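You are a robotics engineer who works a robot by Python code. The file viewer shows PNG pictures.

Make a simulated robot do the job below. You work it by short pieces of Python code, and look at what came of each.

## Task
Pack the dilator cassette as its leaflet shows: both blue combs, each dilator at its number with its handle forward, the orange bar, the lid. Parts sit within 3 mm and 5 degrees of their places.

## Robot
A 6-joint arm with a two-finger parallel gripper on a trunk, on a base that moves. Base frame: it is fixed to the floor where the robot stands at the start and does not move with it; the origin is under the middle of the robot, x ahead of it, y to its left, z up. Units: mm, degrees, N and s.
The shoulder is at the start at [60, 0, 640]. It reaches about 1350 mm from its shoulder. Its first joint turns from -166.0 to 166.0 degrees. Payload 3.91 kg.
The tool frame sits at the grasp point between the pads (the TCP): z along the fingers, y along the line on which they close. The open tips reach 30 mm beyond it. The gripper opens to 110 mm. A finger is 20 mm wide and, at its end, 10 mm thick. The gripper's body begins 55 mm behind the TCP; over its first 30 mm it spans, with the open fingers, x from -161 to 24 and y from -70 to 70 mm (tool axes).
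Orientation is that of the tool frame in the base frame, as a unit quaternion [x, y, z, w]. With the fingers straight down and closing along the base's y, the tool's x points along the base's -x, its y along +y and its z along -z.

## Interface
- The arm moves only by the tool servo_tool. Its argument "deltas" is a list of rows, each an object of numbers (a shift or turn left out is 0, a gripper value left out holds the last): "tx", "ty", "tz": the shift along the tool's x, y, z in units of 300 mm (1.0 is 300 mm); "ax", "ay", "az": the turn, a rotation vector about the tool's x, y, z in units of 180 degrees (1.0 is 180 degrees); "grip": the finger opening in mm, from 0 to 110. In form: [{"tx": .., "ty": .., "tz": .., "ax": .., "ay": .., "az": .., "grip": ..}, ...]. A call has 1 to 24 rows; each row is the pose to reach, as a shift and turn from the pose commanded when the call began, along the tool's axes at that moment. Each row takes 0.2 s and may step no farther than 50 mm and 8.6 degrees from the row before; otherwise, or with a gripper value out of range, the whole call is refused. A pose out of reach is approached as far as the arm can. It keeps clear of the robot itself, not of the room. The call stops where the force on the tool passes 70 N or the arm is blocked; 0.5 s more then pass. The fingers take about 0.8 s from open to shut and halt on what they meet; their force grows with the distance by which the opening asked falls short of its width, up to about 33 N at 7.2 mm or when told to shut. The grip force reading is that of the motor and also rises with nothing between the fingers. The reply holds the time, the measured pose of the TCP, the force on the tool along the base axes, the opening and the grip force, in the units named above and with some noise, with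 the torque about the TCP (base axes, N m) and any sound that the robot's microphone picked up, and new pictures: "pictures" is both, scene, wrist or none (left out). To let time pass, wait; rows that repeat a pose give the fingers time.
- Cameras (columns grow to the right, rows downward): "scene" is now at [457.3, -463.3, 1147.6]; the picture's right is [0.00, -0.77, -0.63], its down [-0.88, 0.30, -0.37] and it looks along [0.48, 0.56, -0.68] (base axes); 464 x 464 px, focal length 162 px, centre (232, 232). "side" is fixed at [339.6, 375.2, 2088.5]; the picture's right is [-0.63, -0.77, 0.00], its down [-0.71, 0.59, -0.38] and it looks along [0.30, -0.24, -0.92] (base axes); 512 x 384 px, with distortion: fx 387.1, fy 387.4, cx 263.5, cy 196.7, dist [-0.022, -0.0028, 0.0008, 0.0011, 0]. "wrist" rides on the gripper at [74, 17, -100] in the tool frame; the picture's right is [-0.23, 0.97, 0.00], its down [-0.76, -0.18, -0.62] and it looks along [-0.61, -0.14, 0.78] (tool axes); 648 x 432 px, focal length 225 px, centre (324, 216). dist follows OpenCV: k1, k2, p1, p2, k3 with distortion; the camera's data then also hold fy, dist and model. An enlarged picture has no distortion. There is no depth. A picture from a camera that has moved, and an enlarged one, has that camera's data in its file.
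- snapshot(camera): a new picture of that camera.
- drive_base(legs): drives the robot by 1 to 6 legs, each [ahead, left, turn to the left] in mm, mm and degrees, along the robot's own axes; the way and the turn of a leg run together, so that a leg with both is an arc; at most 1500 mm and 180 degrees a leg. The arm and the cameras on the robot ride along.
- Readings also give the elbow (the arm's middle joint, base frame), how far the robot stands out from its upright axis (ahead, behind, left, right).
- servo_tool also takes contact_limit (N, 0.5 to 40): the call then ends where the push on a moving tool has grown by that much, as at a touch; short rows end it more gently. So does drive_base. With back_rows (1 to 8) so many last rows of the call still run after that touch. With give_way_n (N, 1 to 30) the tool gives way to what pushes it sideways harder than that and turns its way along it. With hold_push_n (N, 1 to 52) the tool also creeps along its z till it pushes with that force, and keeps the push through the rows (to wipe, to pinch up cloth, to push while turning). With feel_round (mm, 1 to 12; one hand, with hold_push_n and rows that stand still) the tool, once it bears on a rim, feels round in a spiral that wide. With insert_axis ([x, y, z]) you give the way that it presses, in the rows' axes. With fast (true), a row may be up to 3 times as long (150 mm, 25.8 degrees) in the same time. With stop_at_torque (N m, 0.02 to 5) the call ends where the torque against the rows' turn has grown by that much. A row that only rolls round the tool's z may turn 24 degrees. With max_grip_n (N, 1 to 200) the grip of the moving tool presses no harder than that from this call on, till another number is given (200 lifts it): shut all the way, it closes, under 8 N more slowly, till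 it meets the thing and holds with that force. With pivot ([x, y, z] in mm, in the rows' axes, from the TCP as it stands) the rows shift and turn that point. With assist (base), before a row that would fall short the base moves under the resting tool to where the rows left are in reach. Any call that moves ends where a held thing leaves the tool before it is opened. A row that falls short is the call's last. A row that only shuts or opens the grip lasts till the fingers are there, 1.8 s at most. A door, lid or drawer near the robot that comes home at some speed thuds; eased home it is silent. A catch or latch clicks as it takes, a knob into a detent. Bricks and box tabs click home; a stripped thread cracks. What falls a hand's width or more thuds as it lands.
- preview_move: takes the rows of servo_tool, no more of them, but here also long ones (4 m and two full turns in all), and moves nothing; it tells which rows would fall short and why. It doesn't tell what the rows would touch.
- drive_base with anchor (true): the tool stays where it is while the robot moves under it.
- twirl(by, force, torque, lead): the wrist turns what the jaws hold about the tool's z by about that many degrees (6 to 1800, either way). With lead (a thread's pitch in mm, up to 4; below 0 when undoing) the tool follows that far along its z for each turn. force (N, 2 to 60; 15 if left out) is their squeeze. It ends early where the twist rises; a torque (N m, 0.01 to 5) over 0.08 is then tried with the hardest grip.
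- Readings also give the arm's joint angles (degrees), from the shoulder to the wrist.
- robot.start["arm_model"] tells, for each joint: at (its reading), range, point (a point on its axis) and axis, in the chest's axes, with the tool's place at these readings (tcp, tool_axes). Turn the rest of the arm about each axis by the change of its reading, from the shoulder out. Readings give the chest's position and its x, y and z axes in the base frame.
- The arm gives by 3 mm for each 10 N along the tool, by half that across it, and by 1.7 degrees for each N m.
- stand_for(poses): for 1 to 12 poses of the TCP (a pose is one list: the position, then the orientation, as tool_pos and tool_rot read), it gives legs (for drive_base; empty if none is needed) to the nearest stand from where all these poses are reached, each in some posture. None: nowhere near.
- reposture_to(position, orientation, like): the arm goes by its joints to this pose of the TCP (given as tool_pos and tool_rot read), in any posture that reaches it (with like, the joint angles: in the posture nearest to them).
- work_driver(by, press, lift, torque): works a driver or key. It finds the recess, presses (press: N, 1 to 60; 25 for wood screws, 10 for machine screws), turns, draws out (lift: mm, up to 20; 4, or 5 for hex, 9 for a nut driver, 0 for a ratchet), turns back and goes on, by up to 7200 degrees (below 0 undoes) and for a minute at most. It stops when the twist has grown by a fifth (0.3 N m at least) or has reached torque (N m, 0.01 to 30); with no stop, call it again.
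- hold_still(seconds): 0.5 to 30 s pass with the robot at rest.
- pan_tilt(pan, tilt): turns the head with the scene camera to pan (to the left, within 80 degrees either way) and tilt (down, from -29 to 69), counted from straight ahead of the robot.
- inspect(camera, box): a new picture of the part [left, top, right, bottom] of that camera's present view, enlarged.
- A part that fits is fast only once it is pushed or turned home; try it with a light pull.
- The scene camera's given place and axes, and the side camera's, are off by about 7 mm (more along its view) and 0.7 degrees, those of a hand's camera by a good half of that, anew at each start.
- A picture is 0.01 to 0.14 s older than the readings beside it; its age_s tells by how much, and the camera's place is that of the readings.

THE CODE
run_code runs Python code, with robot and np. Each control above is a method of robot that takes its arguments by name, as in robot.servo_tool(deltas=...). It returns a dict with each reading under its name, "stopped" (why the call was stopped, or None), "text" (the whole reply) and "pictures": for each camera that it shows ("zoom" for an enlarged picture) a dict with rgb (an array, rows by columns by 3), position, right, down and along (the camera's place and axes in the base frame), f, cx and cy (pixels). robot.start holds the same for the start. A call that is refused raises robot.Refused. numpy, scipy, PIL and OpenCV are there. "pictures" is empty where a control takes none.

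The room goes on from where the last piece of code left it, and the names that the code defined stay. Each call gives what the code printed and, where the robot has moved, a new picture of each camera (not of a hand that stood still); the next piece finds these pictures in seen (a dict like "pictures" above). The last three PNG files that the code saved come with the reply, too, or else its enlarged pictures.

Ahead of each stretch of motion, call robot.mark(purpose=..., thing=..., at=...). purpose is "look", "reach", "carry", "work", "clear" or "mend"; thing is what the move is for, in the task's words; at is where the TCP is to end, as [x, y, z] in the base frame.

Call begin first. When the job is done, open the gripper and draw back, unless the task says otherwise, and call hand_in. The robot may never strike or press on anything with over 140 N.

Request:
begin()

```text
The code runs in /workdir/runs/start0.
time: 0.0
tool_pos: [303.0, -510.1, 1075.0]
tool_rot: [-0.001, 1.0, 0.0, 0.0]
wrist_force: [0.0, -0.2, 0.7]
torque: [0.0, 0.0, 0.01]
opening: 110.2
grasp_force: 0.0
joint angles: [64.6, -3.0, 0.0, 92.8, 0.0, 90.0, -64.7]
elbow: [65.9, -13.3, 1234.5]
robot x, y, heading: [-0.7, -2.0, 0.2]
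stands out: [466.0, 305.0, 305.0, 581.0]
chest position: [61.3, -2.2, 639.6]
chest axes: [[1.0, 0.0, -0.0017], [0.0, 1.0, 0.0016], [0.0017, -0.0016, 1.0]]
head pan, tilt: [39.4, -28.6]
at 0 s; pictures: scene, wrist, side
```

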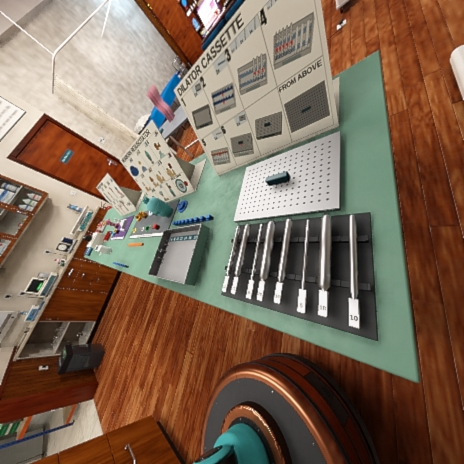

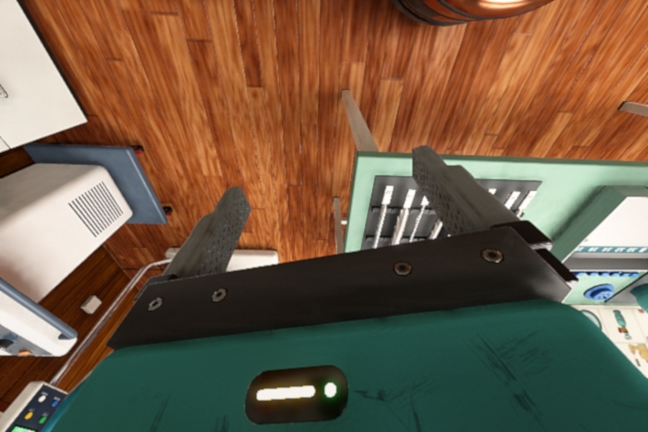

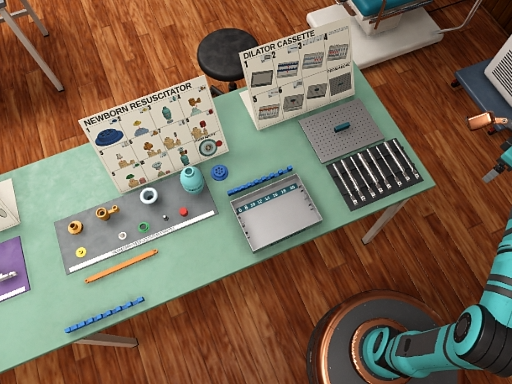

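```python
from PIL import Image
print(robot.start.keys())
print(robot.start['arm_model'])
for k,v in robot.start['pictures'].items():
    print(k,{a:b for a,b in v.items() if a!='rgb'})
def zoom(cam,box,name):
    r=robot.inspect(camera=cam,box=box)
    p=r['pictures']['zoom']
    Image.fromarray(p['rgb']).save(name)
    print(name,p['rgb'].shape,{a:b for a,b in p.items() if a!='rgb'})
    return p
z1=zoom('side',[235,15,365,135],'z1.png')
z2=zoom('scene',[170,0,345,175],'z2.png')
z3=zoom('side',[215,150,345,260],'z3.png')
```

```text
dict_keys(['stopped', 'text', 'time', 'tool_pos', 'tool_rot', 'wrist_force', 'torque', 'opening', 'grasp_force', 'joint angles', 'elbow', 'robot x, y, heading', 'stands out', 'chest position', 'chest axes', 'head pan, tilt', 'pictures', 'arm_model'])
{'at': [64.62, -2.96, 0.0, 92.83, 0.0, 89.97, -64.73], 'range': [[-164.0, 164.0], [-84.0, 118.0], [0.0, 0.0], [2.0, 147.0], [-164.0, 164.0], [-115.0, 115.0], [-172.0, 172.0]], 'point': [[-0.9, 0.8, -149.4], [-1.1, 1.1, 0.6], [-5.4, 9.6, 178.2], [4.5, -12.0, 595.1], [79.5, -170.1, 642.1], [238.9, -506.3, 643.7], [239.1, -506.5, 573.7]], 'axis': [[0.0017, -0.0016, -1.0], [0.9035, 0.4286, 0.0009], [0.0, 0.0, 0.0], [0.9035, 0.4286, 0.0009], [0.4286, -0.9035, 0.0045], [0.9035, 0.4286, 0.0009], [0.0029, -0.0041, -1.0]], 'slides': [False, False, False, False, False, False, False], 'tcp': [239.5, -507.1, 438.7], 'tool_axes': [[-1.0, -0.0018, -0.0029], [-0.0018, 1.0, -0.0041], [0.0029, -0.0041, -1.0]]}
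scene {'position': array([ 457.3, -463.3, 1147.6]), 'right': array([ 0.0011, -0.7732, -0.6341]), 'down': array([-0.8783,  0.3024, -0.3702]), 'along': array([ 0.478 ,  0.5574, -0.6788]), 'f': 161.7, 'cx': 232.0, 'cy': 232.0, 'age_s': 0.016}
wrist {'position': array([ 228.2, -494.4, 1176.2]), 'right': array([ 2.248e-01,  9.744e-01, -6.000e-04]), 'down': array([ 0.7632, -0.1758,  0.6219]), 'along': array([ 0.6058, -0.1404, -0.7831]), 'f': 225.2, 'cx': 324.0, 'cy': 216.0, 'age_s': 0.04}
side {'position': array([ 339.6,  375.2, 2088.5]), 'right': array([-0.6348, -0.7727,  0.    ]), 'down': array([-0.7134,  0.5861, -0.384 ]), 'along': array([ 0.2967, -0.2438, -0.9233]), 'f': 387.1, 'cx': 263.5, 'cy': 196.7, 'fy': 387.4, 'dist': array([-0.022 , -0.0028,  0.0008,  0.0011,  0.    ]), 'model': 'radial', 'age_s': 0.087}
z1.png (384, 512, 3) {'position': array([ 339.6,  375.2, 2088.5]), 'right': array([-0.6348, -0.7727,  0.    ]), 'down': array([-0.7134,  0.5861, -0.384 ]), 'along': array([ 0.2967, -0.2438, -0.9233]), 'f': 1226.6, 'cx': 139.8, 'cy': 579.5, 'age_s': 0.087}
z2.png (464, 464, 3) {'position': array([ 457.3, -463.3, 1147.6]), 'right': array([ 0.0011, -0.7732, -0.6341]), 'down': array([-0.8783,  0.3024, -0.3702]), 'along': array([ 0.478 ,  0.5574, -0.6788]), 'f': 428.7, 'cx': 164.4, 'cy': 615.1, 'age_s': 0.016}
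z3.png (384, 512, 3) {'position': array([ 339.6,  375.2, 2088.5]), 'right': array([-0.6348, -0.7727,  0.    ]), 'down': array([-0.7134,  0.5861, -0.384 ]), 'along': array([ 0.2967, -0.2438, -0.9233]), 'f': 1350.6, 'cx': 198.3, 'cy': 162.9, 'age_s': 0.087}
at 0 s; pictures: z1.png, z2.png, z3.png
```

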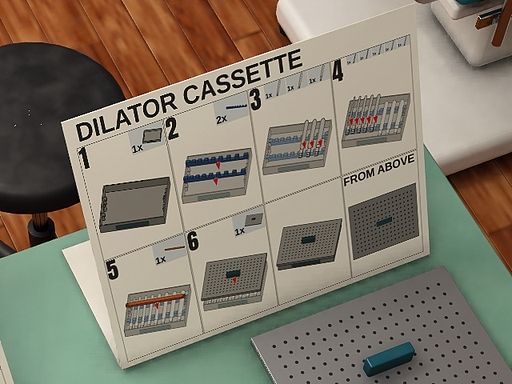

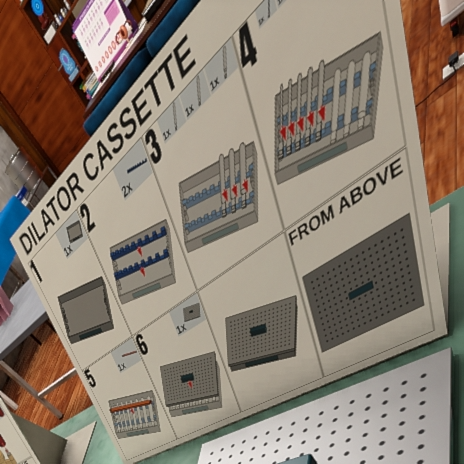

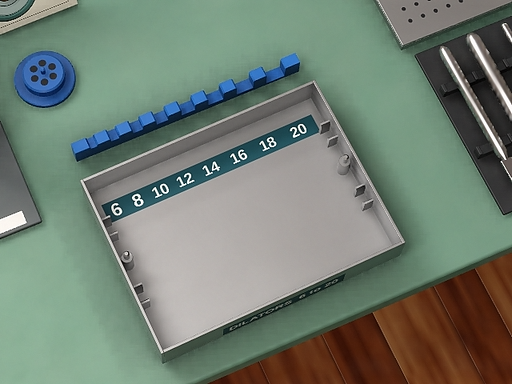

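```python
def zoomu(cam,box,name,s=2):
    r=robot.inspect(camera=cam,box=box)
    p=r['pictures']['zoom']
    im=Image.fromarray(p['rgb']); im=im.resize((im.width*s,im.height*s),Image.LANCZOS); im.save(name)
    print(name,p['rgb'].shape,{a:b for a,b in p.items() if a in('f','cx','cy')})
    return p
z1=zoomu('scene',[204,75,244,115],'z1.png')
z2=zoomu('scene',[228,48,276,96],'z2.png')
z3=zoomu('scene',[262,8,328,74],'z3.png')
```

```text
z1.png (464, 464, 3) {'f': 1875.5, 'cx': 324.8, 'cy': 1821.2}
z2.png (464, 464, 3) {'f': 1562.9, 'cx': 38.7, 'cy': 1778.7}
z3.png (464, 464, 3) {'f': 1136.6, 'cx': -210.9, 'cy': 1574.8}
at 0 s; pictures: z1.png, z2.png, z3.png
```

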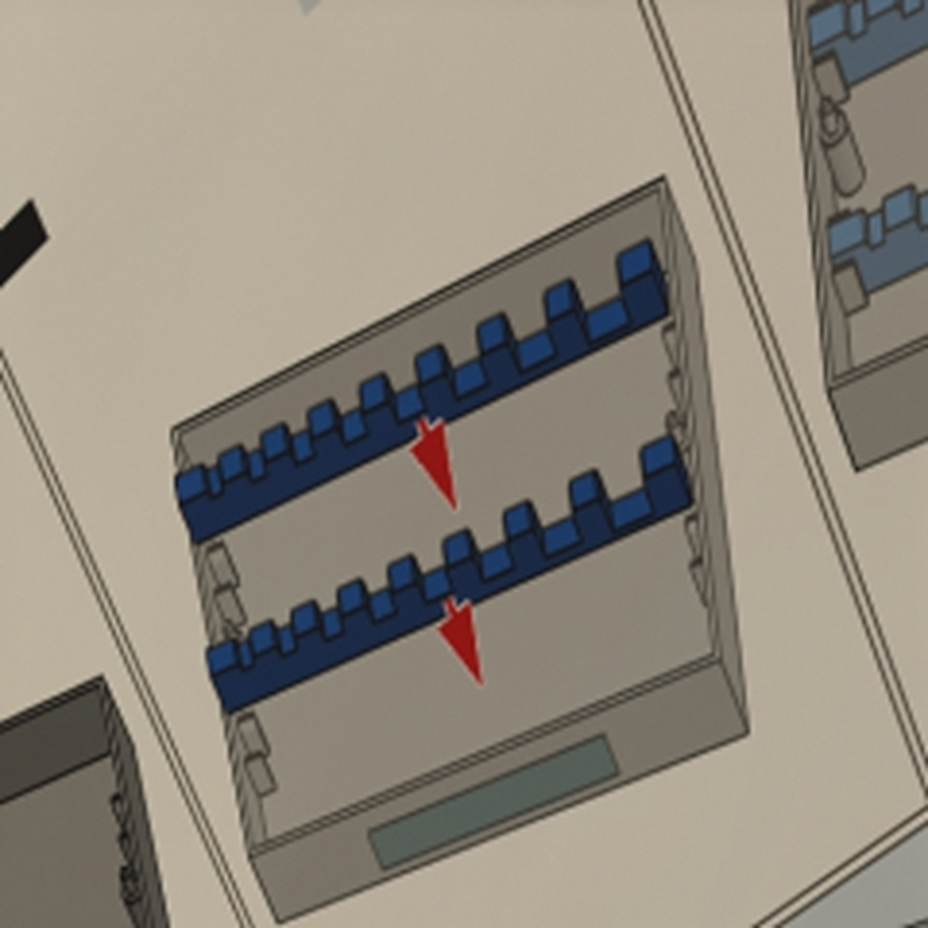

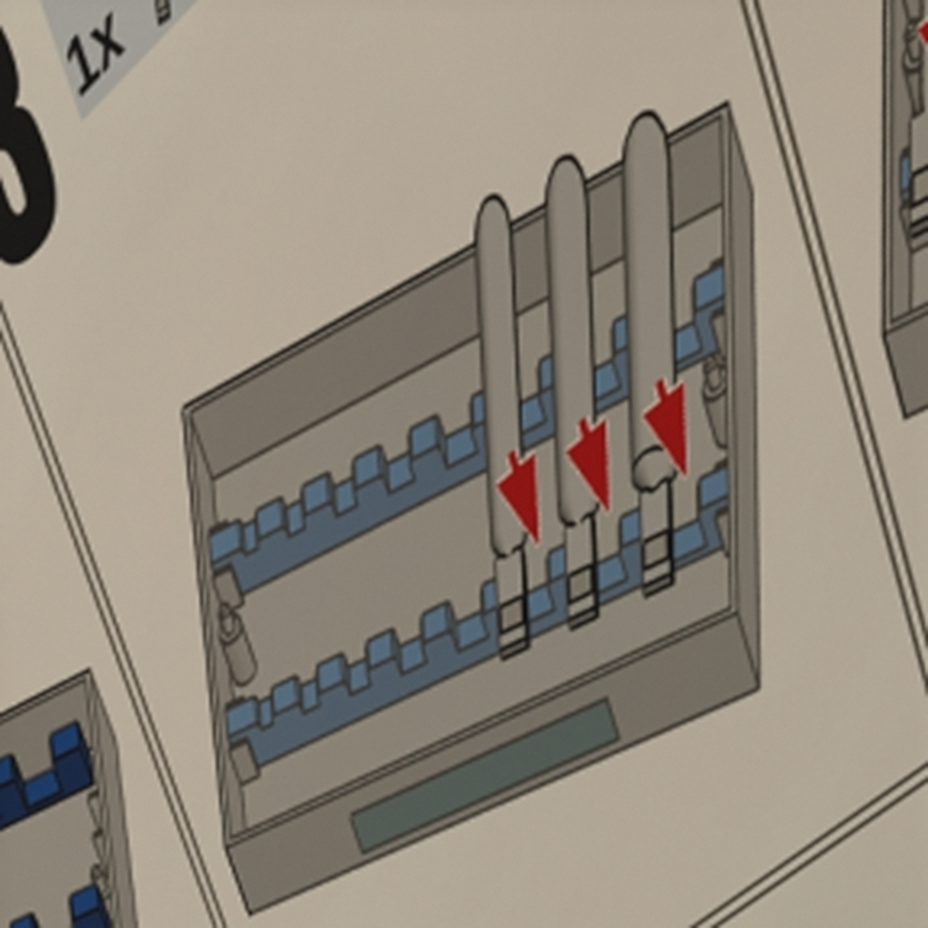

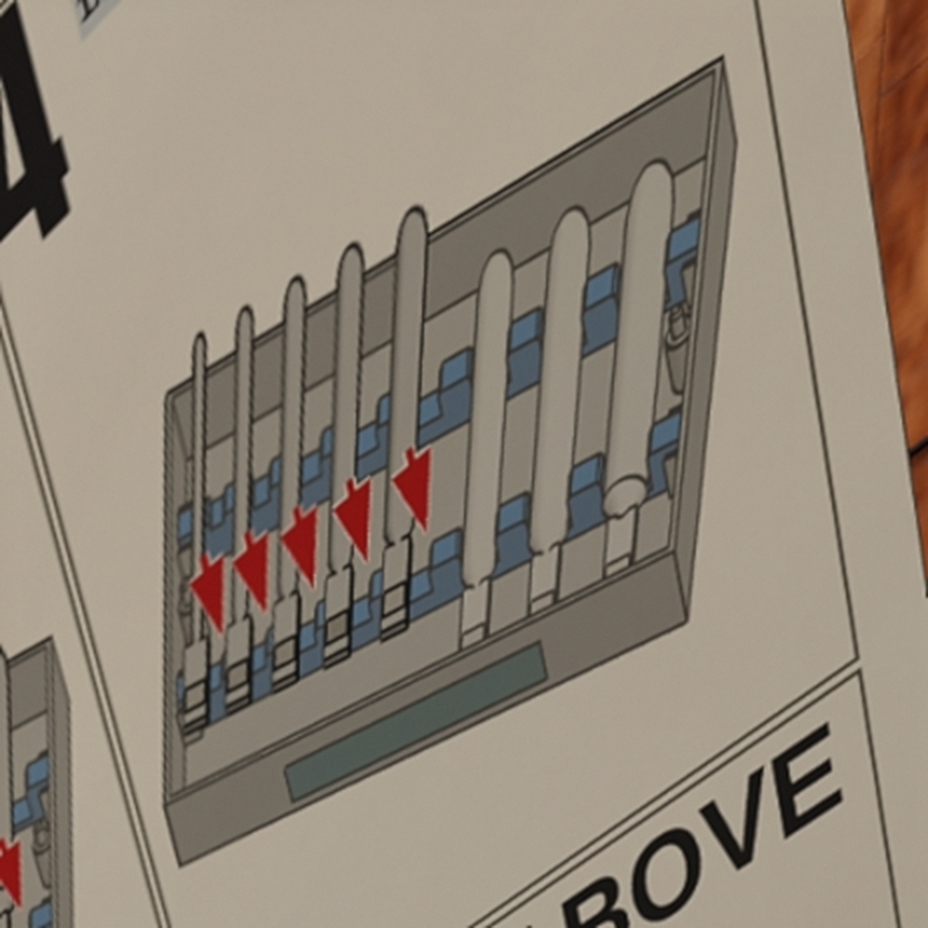

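```python
z1=zoomu('side',[268,52,308,82],'z1.png')
z2=zoomu('side',[250,94,290,124],'z2.png')
z3=zoomu('side',[298,28,358,73],'z3.png')
```

```text
z1.png (384, 512, 3) {'f': 4916.9, 'cx': -55.9, 'cy': 1844.0}
z2.png (384, 512, 3) {'f': 4944.5, 'cx': 173.1, 'cy': 1313.3}
z3.png (384, 512, 3) {'f': 3250.8, 'cx': -287.9, 'cy': 1424.9}
at 0 s; pictures: z1.png, z2.png, z3.png
```

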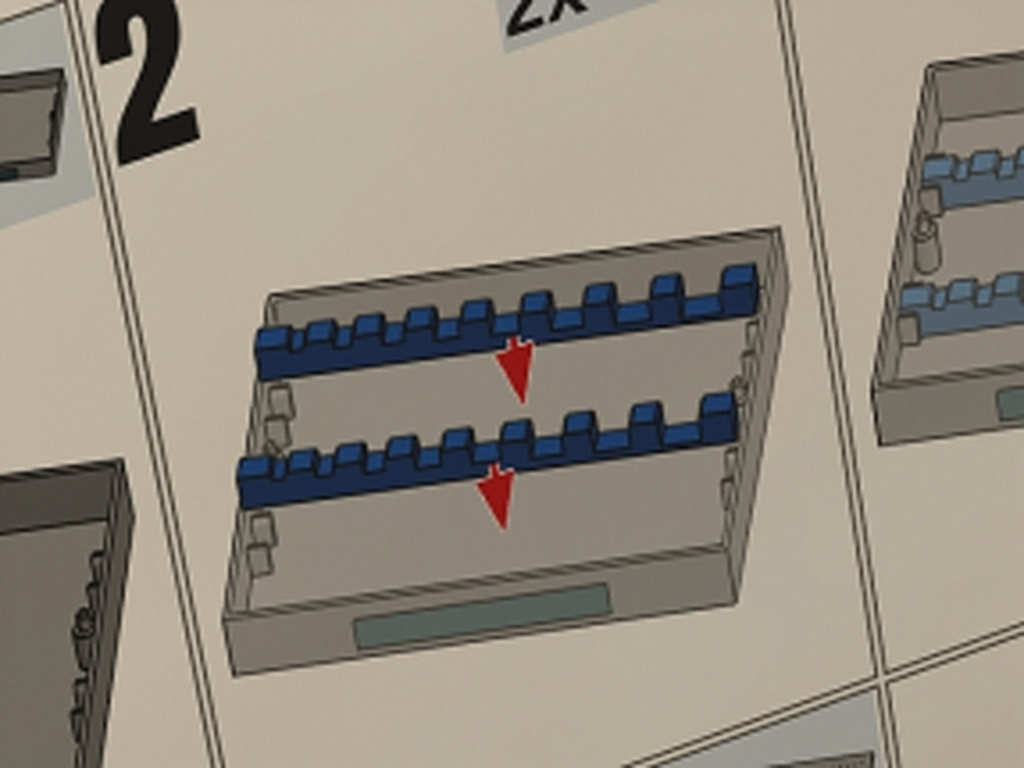

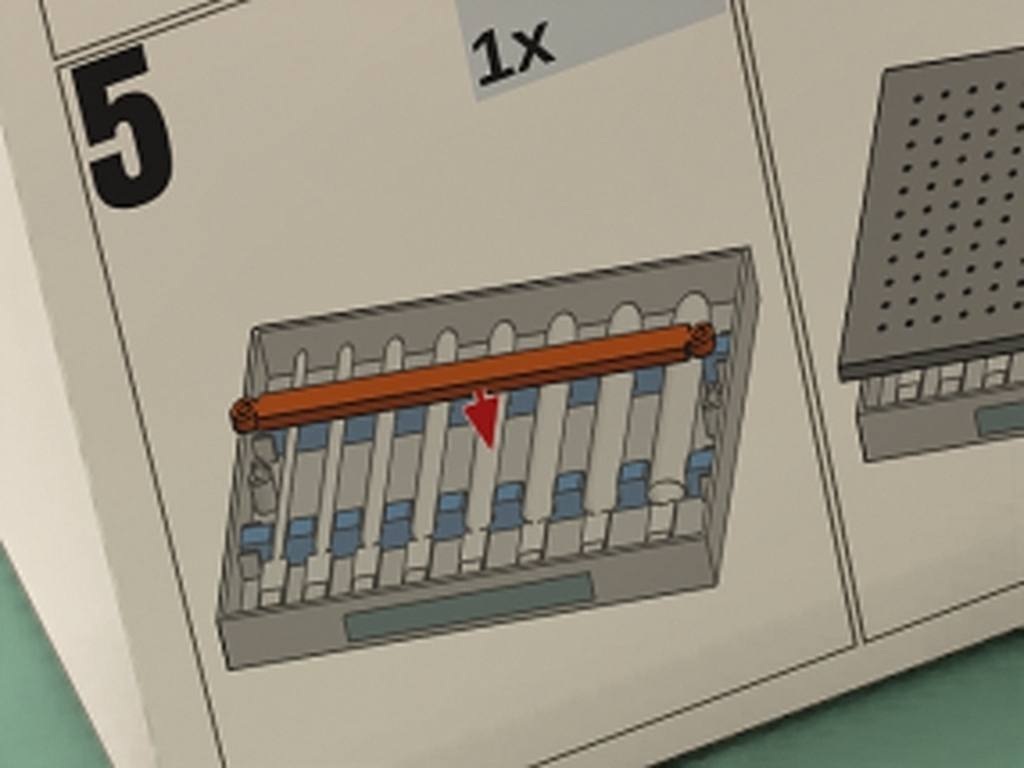

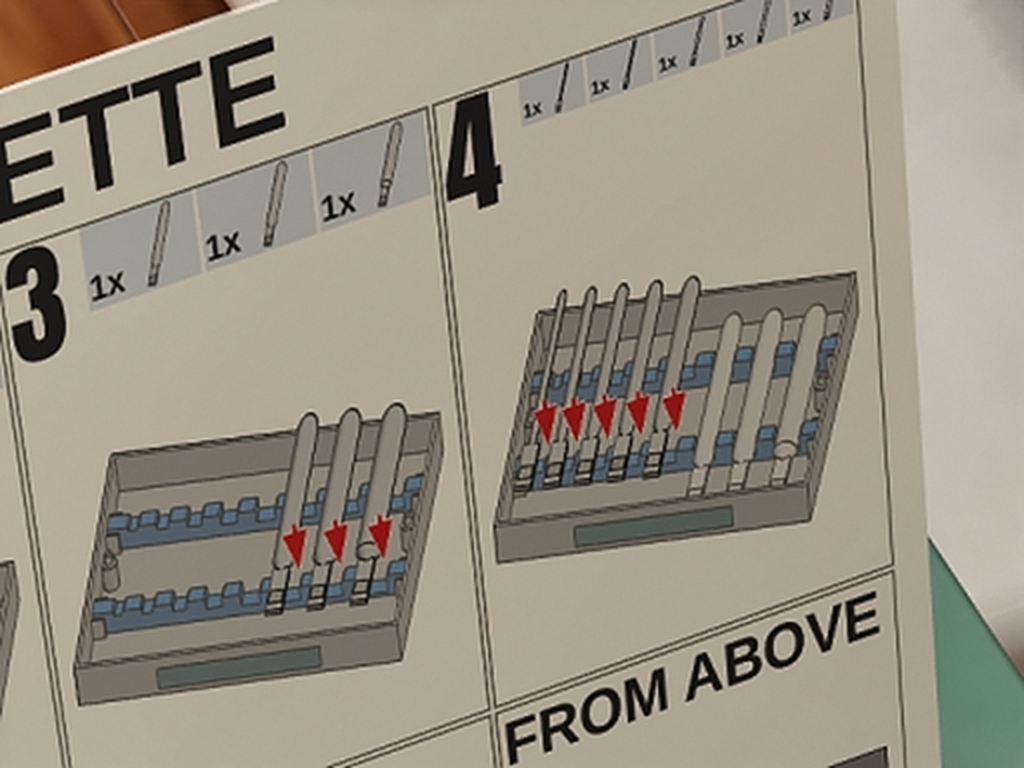

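```python
zd_side=zoomu('side',[322,132,430,213],'z1.png')
zd_scene=zoomu('scene',[215,195,385,365],'z2.png')
zb_side=zoomu('side',[45,238,180,339],'z3.png')
```

```text
z1.png (384, 512, 3) {'f': 1825.9, 'cx': -276.2, 'cy': 306.9}
z2.png (464, 464, 3) {'f': 441.3, 'cx': 46.4, 'cy': 101.0}
z3.png (384, 512, 3) {'f': 1440.4, 'cx': 823.0, 'cy': -152.3}
at 0 s; pictures: z1.png, z2.png, z3.png
```

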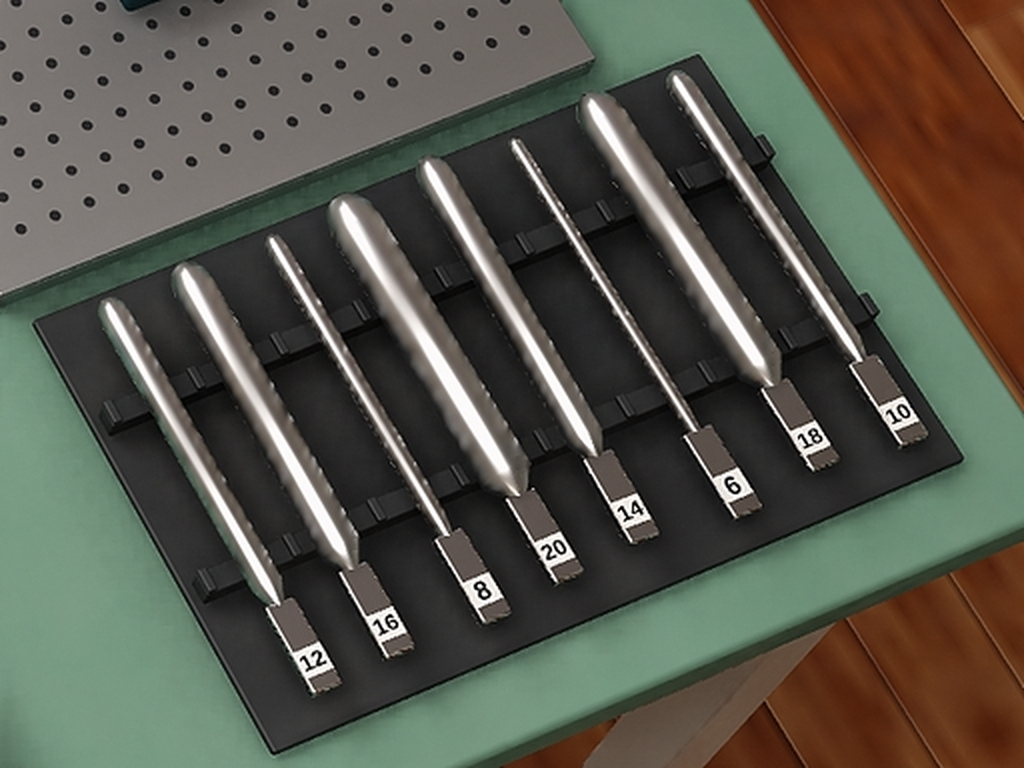

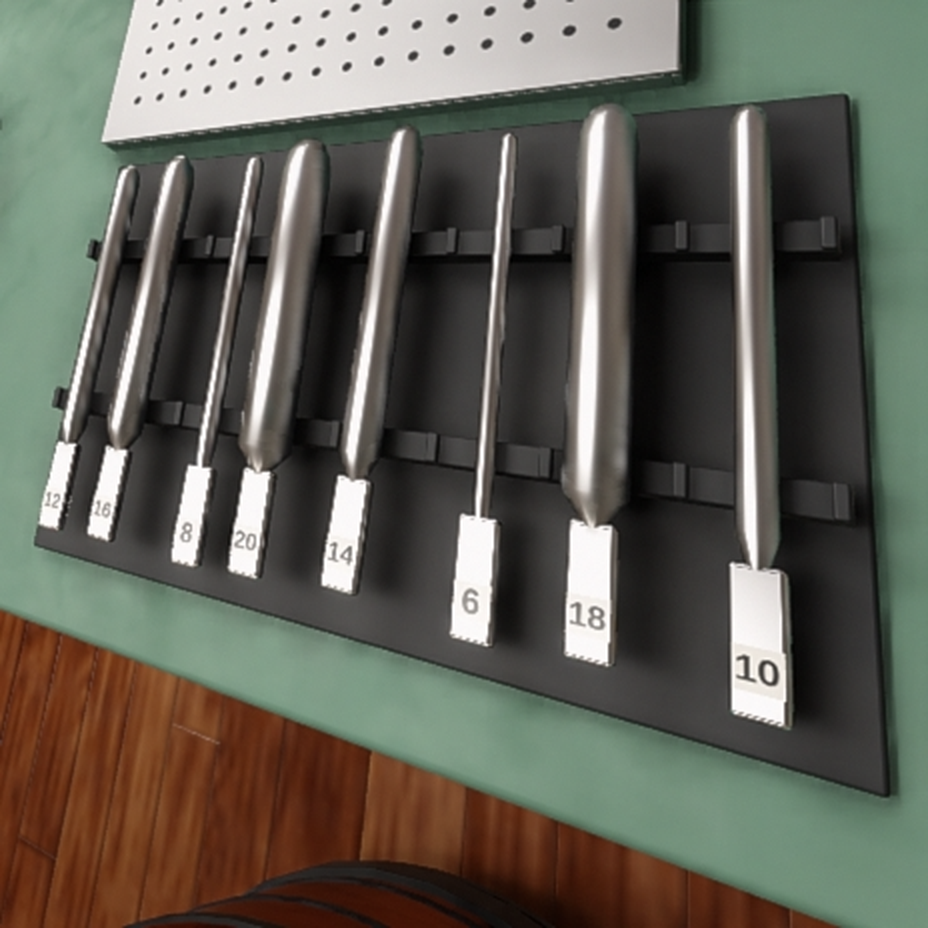

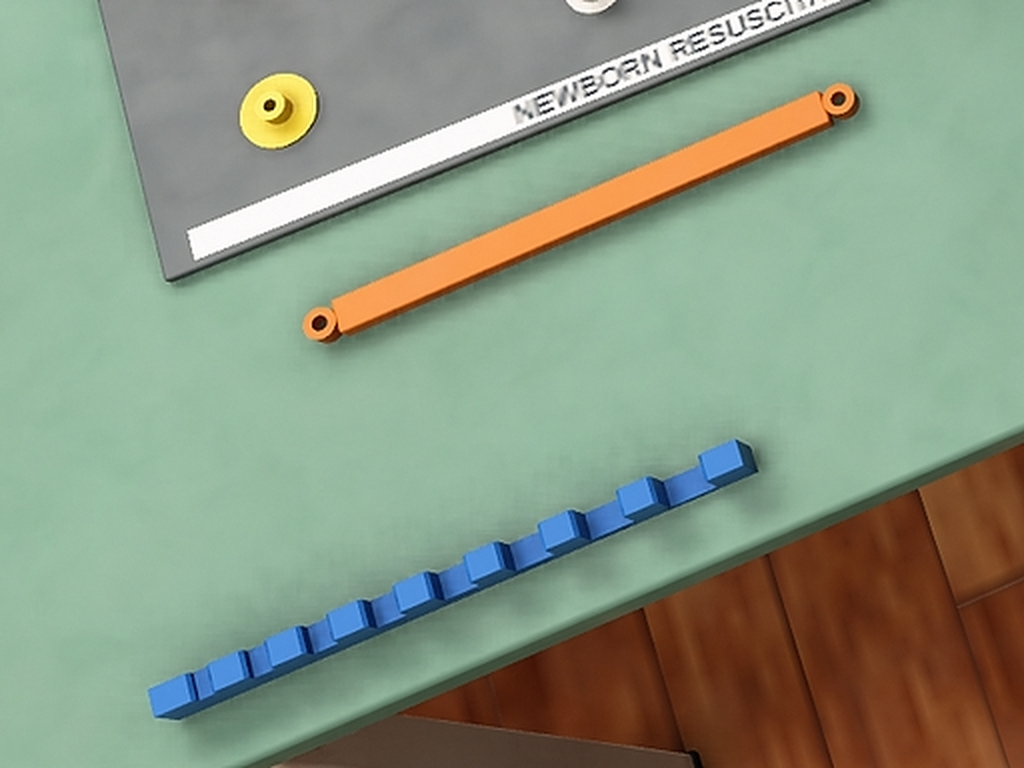

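```python
zr=zoomu('side',[392,90,512,210],'z1.png')
zc_scene=zoomu('scene',[140,205,225,290],'z2.png')
zc_side=zoomu('side',[214,157,344,255],'z3.png')
```

```text
z1.png (384, 512, 3) {'f': 1225.8, 'cx': -341.5, 'cy': 341.7}
z2.png (464, 464, 3) {'f': 882.6, 'cx': 502.2, 'cy': 147.4}
z3.png (384, 512, 3) {'f': 1516.5, 'cx': 195.2, 'cy': 155.6}
at 0 s; pictures: z1.png, z2.png, z3.png
```

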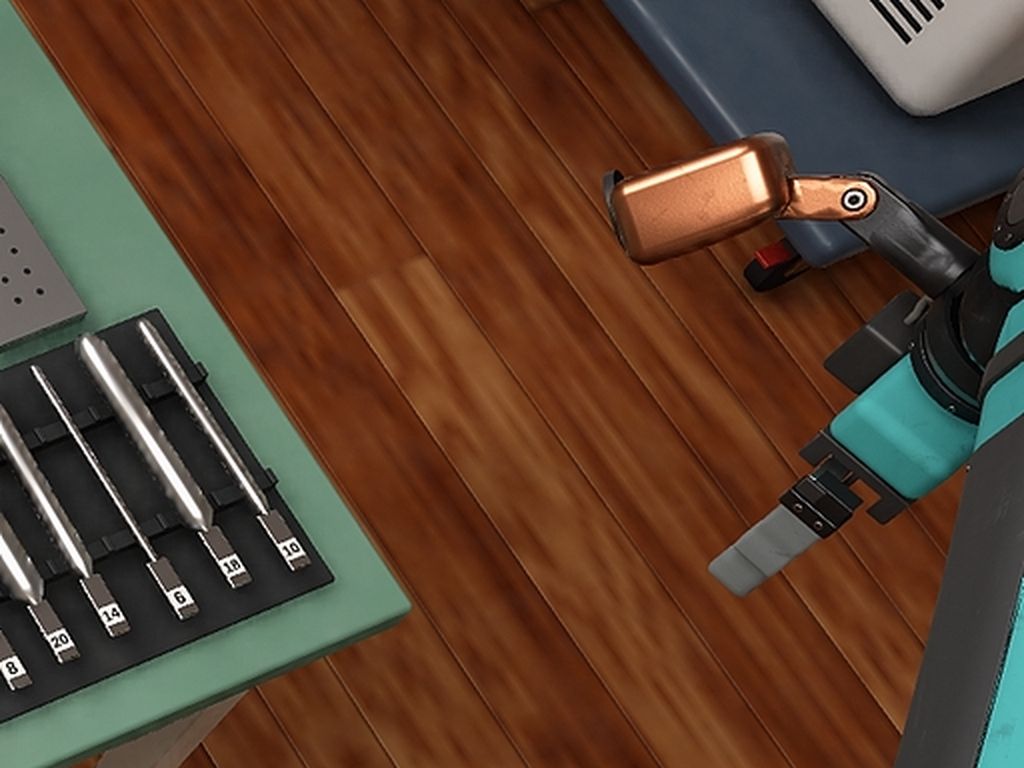

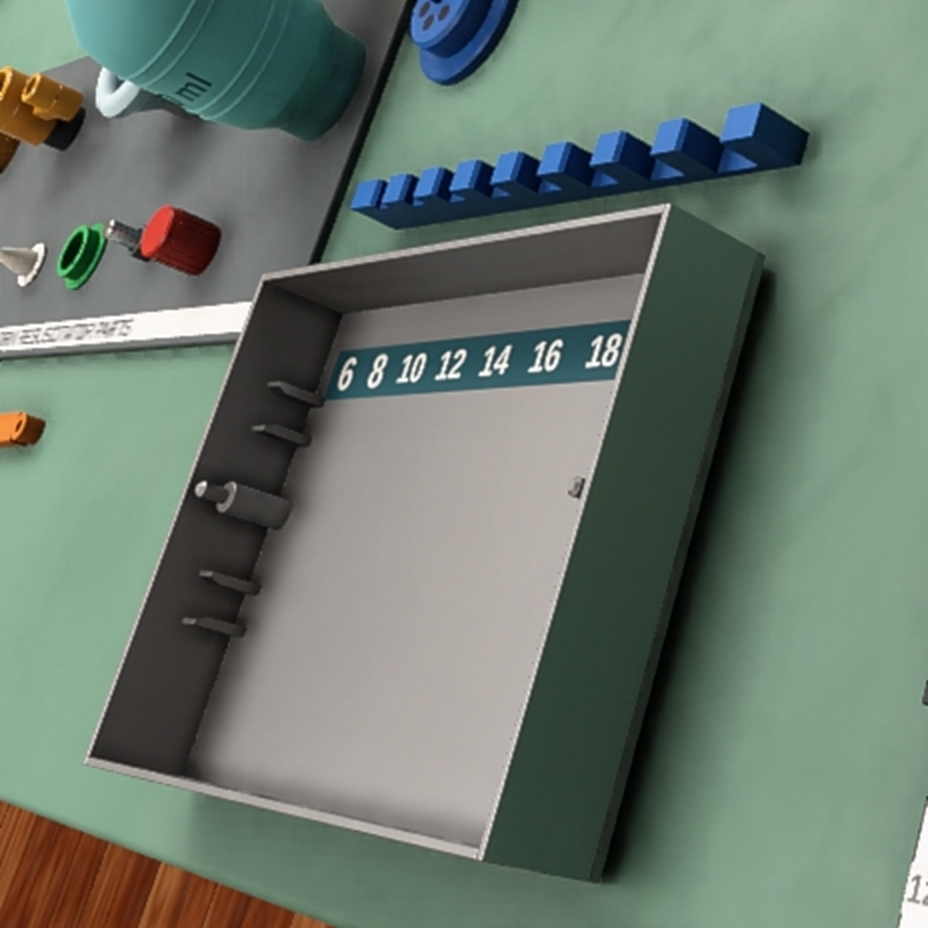

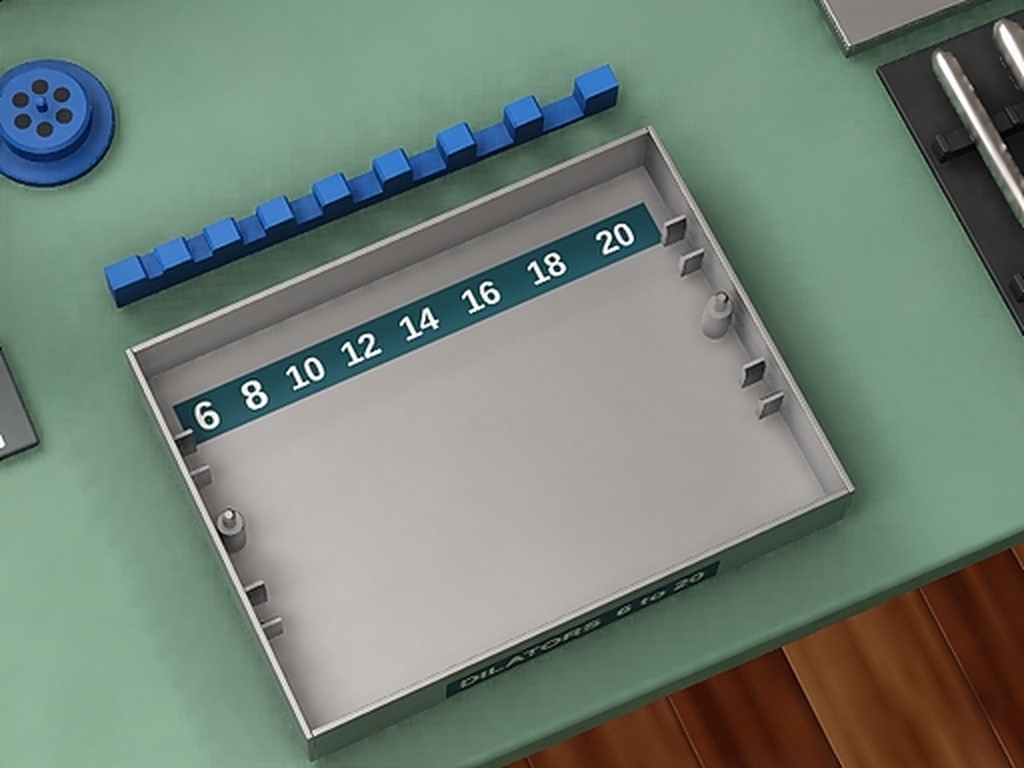

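```python
from scipy.spatial.transform import Rotation as Rot
from scipy.optimize import least_squares
import cv2
np.set_printoptions(precision=2,suppress=True,linewidth=160)
def ray(p,u,v,s=1):
    u=u/s; v=v/s
    d=p['right']*(u-p['cx'])/p['f']+p['down']*(v-p['cy'])/p['f']+p['along']
    return np.array(p['position'],float),d/np.linalg.norm(d)
def tri(*rays):
    A=np.zeros((3,3));b=np.zeros(3)
    for o,d in rays:
        M=np.eye(3)-np.outer(d,d);A+=M;b+=M@o
    X=np.linalg.solve(A,b)
    return X,[round(float(np.linalg.norm(np.cross(X-o,d))),1) for o,d in rays]
def onz(r,z):
    o,d=r; return o+d*(z-o[2])/d[2]
def proj(p,X,s=1):
    X=np.asarray(X,float)-p['position']
    return np.stack([(X@p['right'])/(X@p['along'])*p['f']+p['cx'],(X@p['down'])/(X@p['along'])*p['f']+p['cy']],-1)*s
for n,a,b in [('BL',(262,275),(126,351)),('BR',(670,204),(650,127)),('FR',(482,859),(853,489)),('FL',(85,764),(309,738))]:
    print(n,tri(ray(zc_scene,*a,2),ray(zc_side,*b,2)))
for n,a,b in [('tray BR',(847,94),(697,55)),('tray FR',(889,793),(963,459)),('tray FL',(35,543),(273,750)),('h10',(758,670),(898,413)),('h12',(53,499),(313,661))]:
    print(n,tri(ray(zd_scene,*a,2),ray(zd_side,*b,2)))
```

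```text
BL (array([795.13, 151.2 , 861.83]), [2.7, 2.7])
BR (array([732.11, -97.6 , 860.52]), [2.7, 2.7])
FR (array([547.1 , -49.69, 861.75]), [2.5, 2.5])
FL (array([609.83, 198.47, 862.88]), [2.6, 2.6])
tray BR (array([ 617.43, -501.25,  822.92]), [1.8, 1.8])
tray FR (array([ 430.92, -450.03,  817.44]), [2.4, 2.4])
tray FL (array([ 512.91, -160.82,  821.73]), [2.2, 2.2])
h10 (array([ 458.04, -432.65,  837.85]), [2.3, 2.3])
h12 (array([ 526.63, -188.81,  840.88]), [2.8, 2.8])
at 0 s; pictures: none, as the robot has not moved
```

```python
full=robot.inspect(camera='side',box=[0,0,512,384])['pictures']['zoom']
fulls=robot.inspect(camera='scene',box=[0,0,464,464])['pictures']['zoom']
def ortho(p,z,xr,yr,res=1.0,yaw=0,org=(0,0)):
    xs=np.arange(xr[1],xr[0],-res); ys=np.arange(yr[1],yr[0],-res)
    Y,X=np.meshgrid(ys,xs)
    c,s=np.cos(np.radians(yaw)),np.sin(np.radians(yaw))
    P=np.stack([org[0]+c*X-s*Y,org[1]+s*X+c*Y,np.full_like(X,z,dtype=float)],-1)
    uv=(proj(p,P)-0.5).astype(np.float32)
    return cv2.remap(p['rgb'],uv[...,0],uv[...,1],cv2.INTER_CUBIC)
im=ortho(full,820,(300,1400),(-700,1100),1.5).copy()
for x in range(300,1401,100):
    r=int((1400-x)/1.5); cv2.line(im,(0,r),(im.shape[1],r),(255,255,0),1); cv2.putText(im,str(x),(2,r-2),0,0.4,(255,255,255))
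for y in range(-700,1101,100):
    c=int((1100-y)/1.5); cv2.line(im,(c,0),(c,im.shape[0]),(255,255,0),1); cv2.putText(im,str(y),(c+2,12),0,0.4,(255,255,255))
Image.fromarray(im).save('o.png')
print('comb A top ends',onz(ray(zc_side,108,277,2),842),onz(ray(zc_side,612,76,2),842))
print('comb B top ends',onz(ray(zb_side,151,702,2),842),onz(ray(zb_side,738,451,2),842))
print('bar holes',onz(ray(zb_side,319,323,2),828),onz(ray(zb_side,839,99,2),828))
print('bag', tri(ray(full,190,169),ray(fulls,146,199)))
print('leaflet top left', tri(ray(full,239,54),ray(fulls,174,90)))
print('leaflet bottom left', tri(ray(full,258,130),ray(fulls,218,175)))
print('leaflet bottom right', tri(ray(full,354,95),ray(fulls,339,126)))
print('leaflet2 top right', tri(ray(full,205,74),ray(fulls,152,119)))
print('leaflet2 bottom right', tri(ray(full,229,151),ray(fulls,197,170)))
print('lid knob', tri(ray(full,341,127),ray(fulls,277,177)))
```

```text
comb A top ends [833.13 133.13 842.  ] [ 765.98 -107.07  842.  ]
comb B top ends [783.82 801.89 842.  ] [716.55 562.02 842.  ]
bar holes [882.49 675.4  828.  ] [822.82 445.85 828.  ]
bag (array([940.3 , 202.85, 952.43]), [0.6, 0.6])
leaflet top left (array([1125.95, -159.09, 1080.43]), [0.6, 0.6])
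leaflet bottom left (array([ 980.91, -119.97,  820.47]), [1.0, 1.0])
leaflet bottom right (array([ 860.34, -523.05,  822.97]), [2.5, 2.5])
leaflet2 top right (array([1127.14,  -17.48, 1083.31]), [1.5, 1.5])
leaflet2 bottom right (array([1010.36,   -2.47,  839.74]), [44.7, 44.7])
lid knob (array([ 776.86, -364.68,  847.37]), [0.2, 0.2])
at 0 s; pictures: o.png
```

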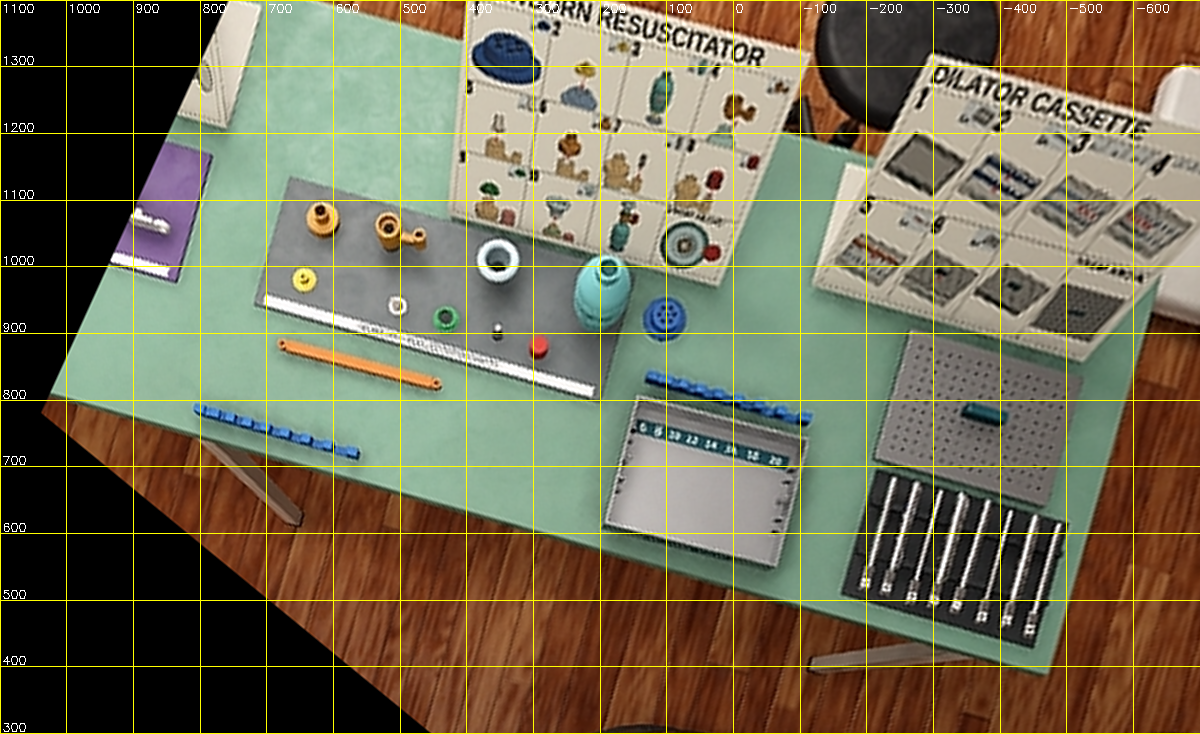

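```python
import time
t=time.time()
for i in range(4):
    r=robot.snapshot(camera='wrist')
    print({k:v for k,v in r.items() if k not in('pictures','text')}, r['pictures']['wrist']['position'],r['pictures']['wrist']['along'].tolist())
print(r['text'])
print(time.time()-t)
t=time.time()
r=robot.inspect(camera='wrist',box=[324,144,432,216]);print(time.time()-t, r['text'], {a:b for a,b in r['pictures']['zoom'].items() if a!='rgb'},r['pictures']['zoom']['rgb'].shape)
import os;print(os.cpu_count(),cv2.__version__)
```

```text
{'stopped': None, 'taken': ''} [ 228.2 -494.4 1176.2] [0.6058, -0.1404, -0.7831]
{'stopped': None, 'taken': ''} [ 228.2 -494.4 1176.2] [0.6058, -0.1404, -0.7831]
{'stopped': None, 'taken': ''} [ 228.2 -494.4 1176.2] [0.6058, -0.1404, -0.7831]
{'stopped': None, 'taken': ''} [ 228.2 -494.4 1176.2] [0.6058, -0.1404, -0.7831]
taken
1.8223979473114014
0.5013940334320068 6.00 times; it has an f, cx and cy of its own {'position': array([ 228.2, -494.4, 1176.2]), 'right': array([ 0.22,  0.97, -0.  ]), 'down': array([ 0.76, -0.18,  0.62]), 'along': array([ 0.61, -0.14, -0.78]), 'f': 1351.1, 'cx': 0.0, 'cy': 432.0, 'age_s': 0.04} (432, 648, 3)
2 4.12.0
at 0 s; pictures: 023_zoom.png
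```

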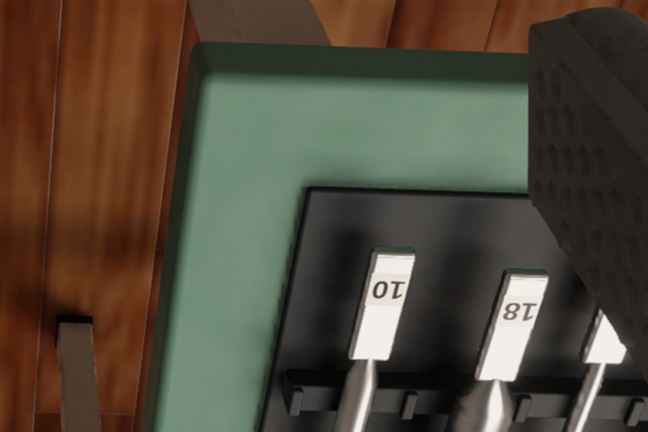

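```python
SZ={'scene':(464,464,161.69,232,232),'wrist':(648,432,225.18,324,216),'side':(512,384,387.1,263.5,196.7)}
def mosaic(cam,s=4,box=None):
    W,H,f,cx,cy=SZ[cam]
    if box is None: box=[0,0,W,H]
    box=[int(max(0,box[0])),int(max(0,box[1])),int(min(W,box[2])),int(min(H,box[3]))]
    tw,th=W/s,H/s
    tw=int(np.ceil(tw)); th=int(np.ceil(th))
    if cam=='wrist': tw=int(np.ceil(tw/3)*3); th=tw*2//3
    if cam=='side': tw=int(np.ceil(tw/4)*4); th=tw*3//4
    ov=4 if cam=='side' else 2
    def starts(a,b,t,M):
        if b-a<=t: return [int(min(max(0,(a+b-t)//2),M-t))]
        n=int(np.ceil((b-a-ov)/(t-ov))); return [int(round(x)) for x in np.linspace(a,b-t,n)]
    out=np.zeros((int((box[3]-box[1])*s),int((box[2]-box[0])*s),3),np.uint8); best=np.full(out.shape[:2],-1e9,np.float32)
    F=f*s;CX=(cx-box[0])*s;CY=(cy-box[1])*s
    for y0 in starts(box[1],box[3],th,H):
        for x0 in starts(box[0],box[2],tw,W):
            p=robot.inspect(camera=cam,box=[x0,y0,x0+tw,y0+th])['pictures']['zoom']
            k=p['f']/F
            us=((np.arange(out.shape[1])+.5-CX)*k+p['cx']-.5).astype(np.float32); vs=((np.arange(out.shape[0])+.5-CY)*k+p['cy']-.5).astype(np.float32)
            h,w=p['rgb'].shape[:2]
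            iu=np.where((us>-1)&(us<w))[0]; iv=np.where((vs>-1)&(vs<h))[0]
            if len(iu)==0 or len(iv)==0: continue
            U,V=np.meshgrid(us[iu],vs[iv])
            t=cv2.remap(p['rgb'],U,V,cv2.INTER_CUBIC,borderMode=cv2.BORDER_REPLICATE)
            sc=np.minimum(np.minimum(U,w-1-U),np.minimum(V,h-1-V))
            sl=(slice(iv[0],iv[-1]+1),slice(iu[0],iu[-1]+1))
            m=sc>best[sl]; out[sl][m]=t[m]; best[sl][m]=sc[m]
    return dict(rgb=out,position=p['position'],right=p['right'],down=p['down'],along=p['along'],f=F,cx=CX,cy=CY,cam=cam)
t=time.time()
M={}
M['side0']=mosaic('side',6,[40,80,512,345])
print(time.time()-t)
M['scene0']=mosaic('scene',5,[90,20,440,400])
M['wrist0']=mosaic('wrist',6,[150,120,648,340])
print(time.time()-t)
def show(p,name,box=None,s=1.0,pts=None,gamma=1.0,grid=0):
    im=p['rgb'] if isinstance(p,dict) else p
    if box is None: box=[0,0,im.shape[1],im.shape[0]]
    box=[int(b) for b in box]
    c=np.array(Image.fromarray(im).crop(box))
    c=cv2.resize(c,None,fx=s,fy=s,interpolation=cv2.INTER_AREA if s<1 else cv2.INTER_CUBIC)
    if gamma!=1: c=(255*(c/255.)**gamma).astype(np.uint8)
    if pts is not None:
        for q in np.reshape(pts,(-1,2)):
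            x,y=(q[0]-box[0])*s-.5,(q[1]-box[1])*s-.5
            if abs(x)<1e4 and abs(y)<1e4: cv2.circle(c,(int(x*16),int(y*16)),24,(255,0,0),-1,cv2.LINE_AA,4)
    if name: Image.fromarray(c).save(name)
    return c
show(M['scene0'],'a.png',s=0.6);show(M['wrist0'],'b.png',s=0.45)
```

```text
13.443495988845825
32.413654088974
at 0 s; pictures: a.png, b.png
```

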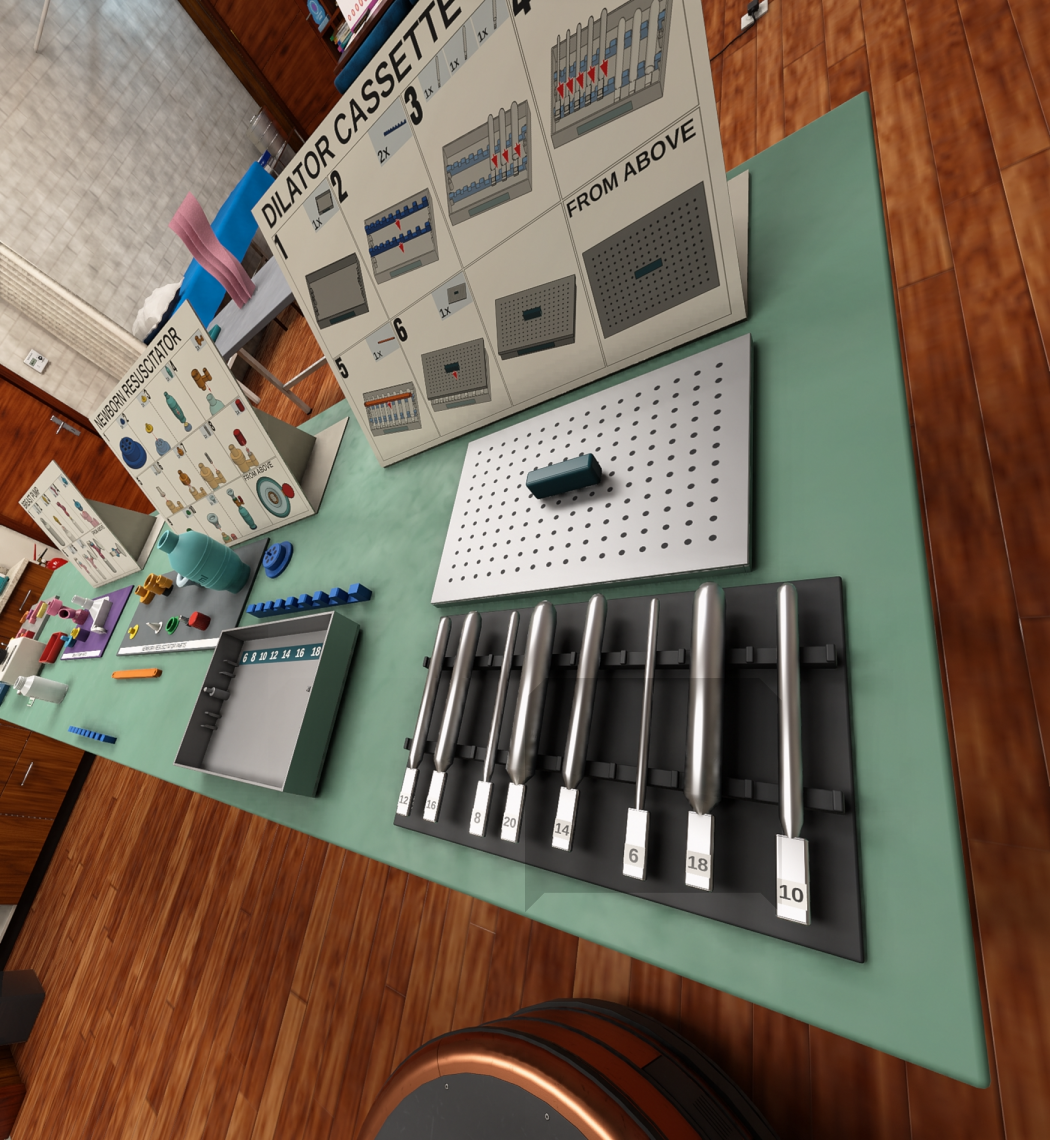

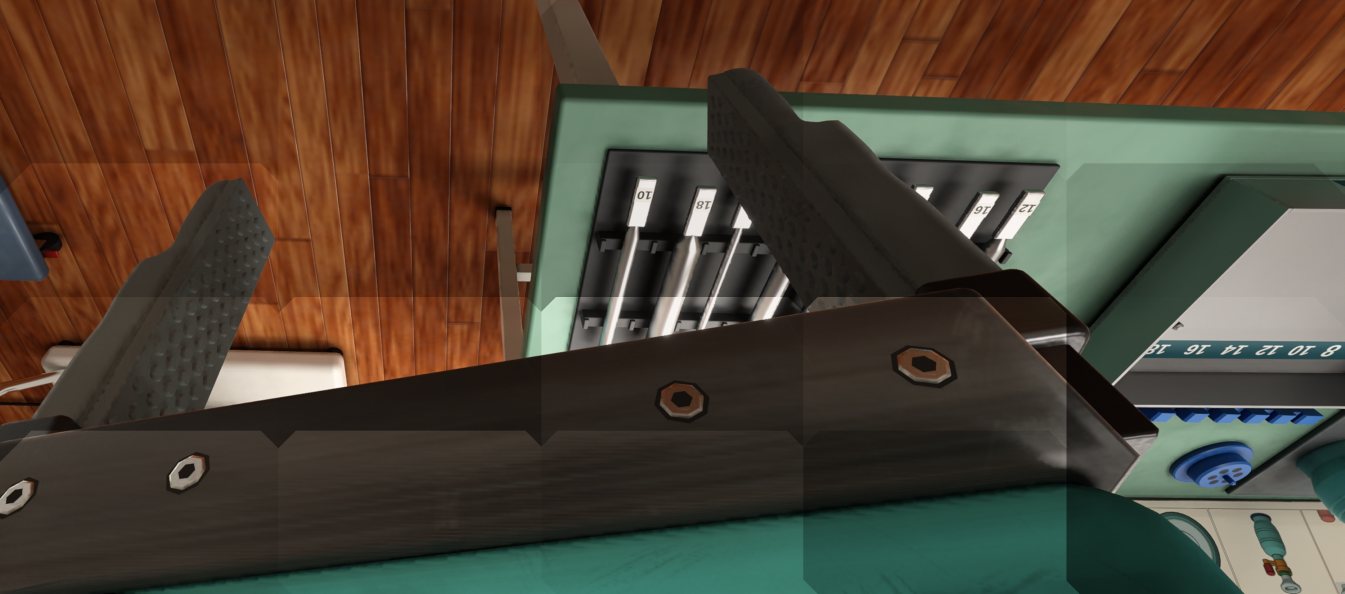

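```python
LOG=[robot.start]
def brief(r):
    LOG.append(r)
    print({k:(np.round(v,3).tolist() if not isinstance(v,(str,type(None))) else v) for k,v in r.items() if k in('stopped','time','tool_pos','tool_rot','wrist_force','torque','opening','grasp_force','joint angles')})
robot.mark(purpose='look',thing='blue combs and dilators',at=[303,-510,1075])
r=robot.pan_tilt(pan=0,tilt=20)
print(r['text']); LOG.append(r)
print({a:np.round(b,4).tolist() for a,b in r['pictures']['scene'].items() if a!='rgb'})
```

```text
time: 1.6
tool_pos: [303.0, -510.1, 1074.6]
tool_rot: [-0.001, 1.0, 0.0, -0.001]
wrist_force: [0.8, -1.3, 0.3]
torque: [0.01, -0.03, 0.02]
opening: 110.2
grasp_force: 0.0
joint angles: [64.6, -2.9, 0.0, 92.8, 0.0, 90.0, -64.7]
elbow: [65.9, -13.3, 1234.5]
robot x, y, heading: [-0.7, -2.0, 0.2]
stands out: [420.0, 305.0, 305.0, 581.0]
chest position: [61.3, -2.2, 639.6]
chest axes: [[1.0, 0.0, -0.0017], [0.0, 1.0, 0.0017], [0.0017, -0.0017, 1.0]]
head pan, tilt: [0.0, 19.9]
{'position': [378.5, -510.6, 1103.7], 'right': [0.0018, -1.0, -0.0007], 'down': [-0.9396, -0.0019, 0.3423], 'along': [-0.3423, 0.0, -0.9396], 'f': 161.7, 'cx': 232.0, 'cy': 232.0, 'age_s': 0.017}
at 2 s; pictures: scene, wrist, side
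```

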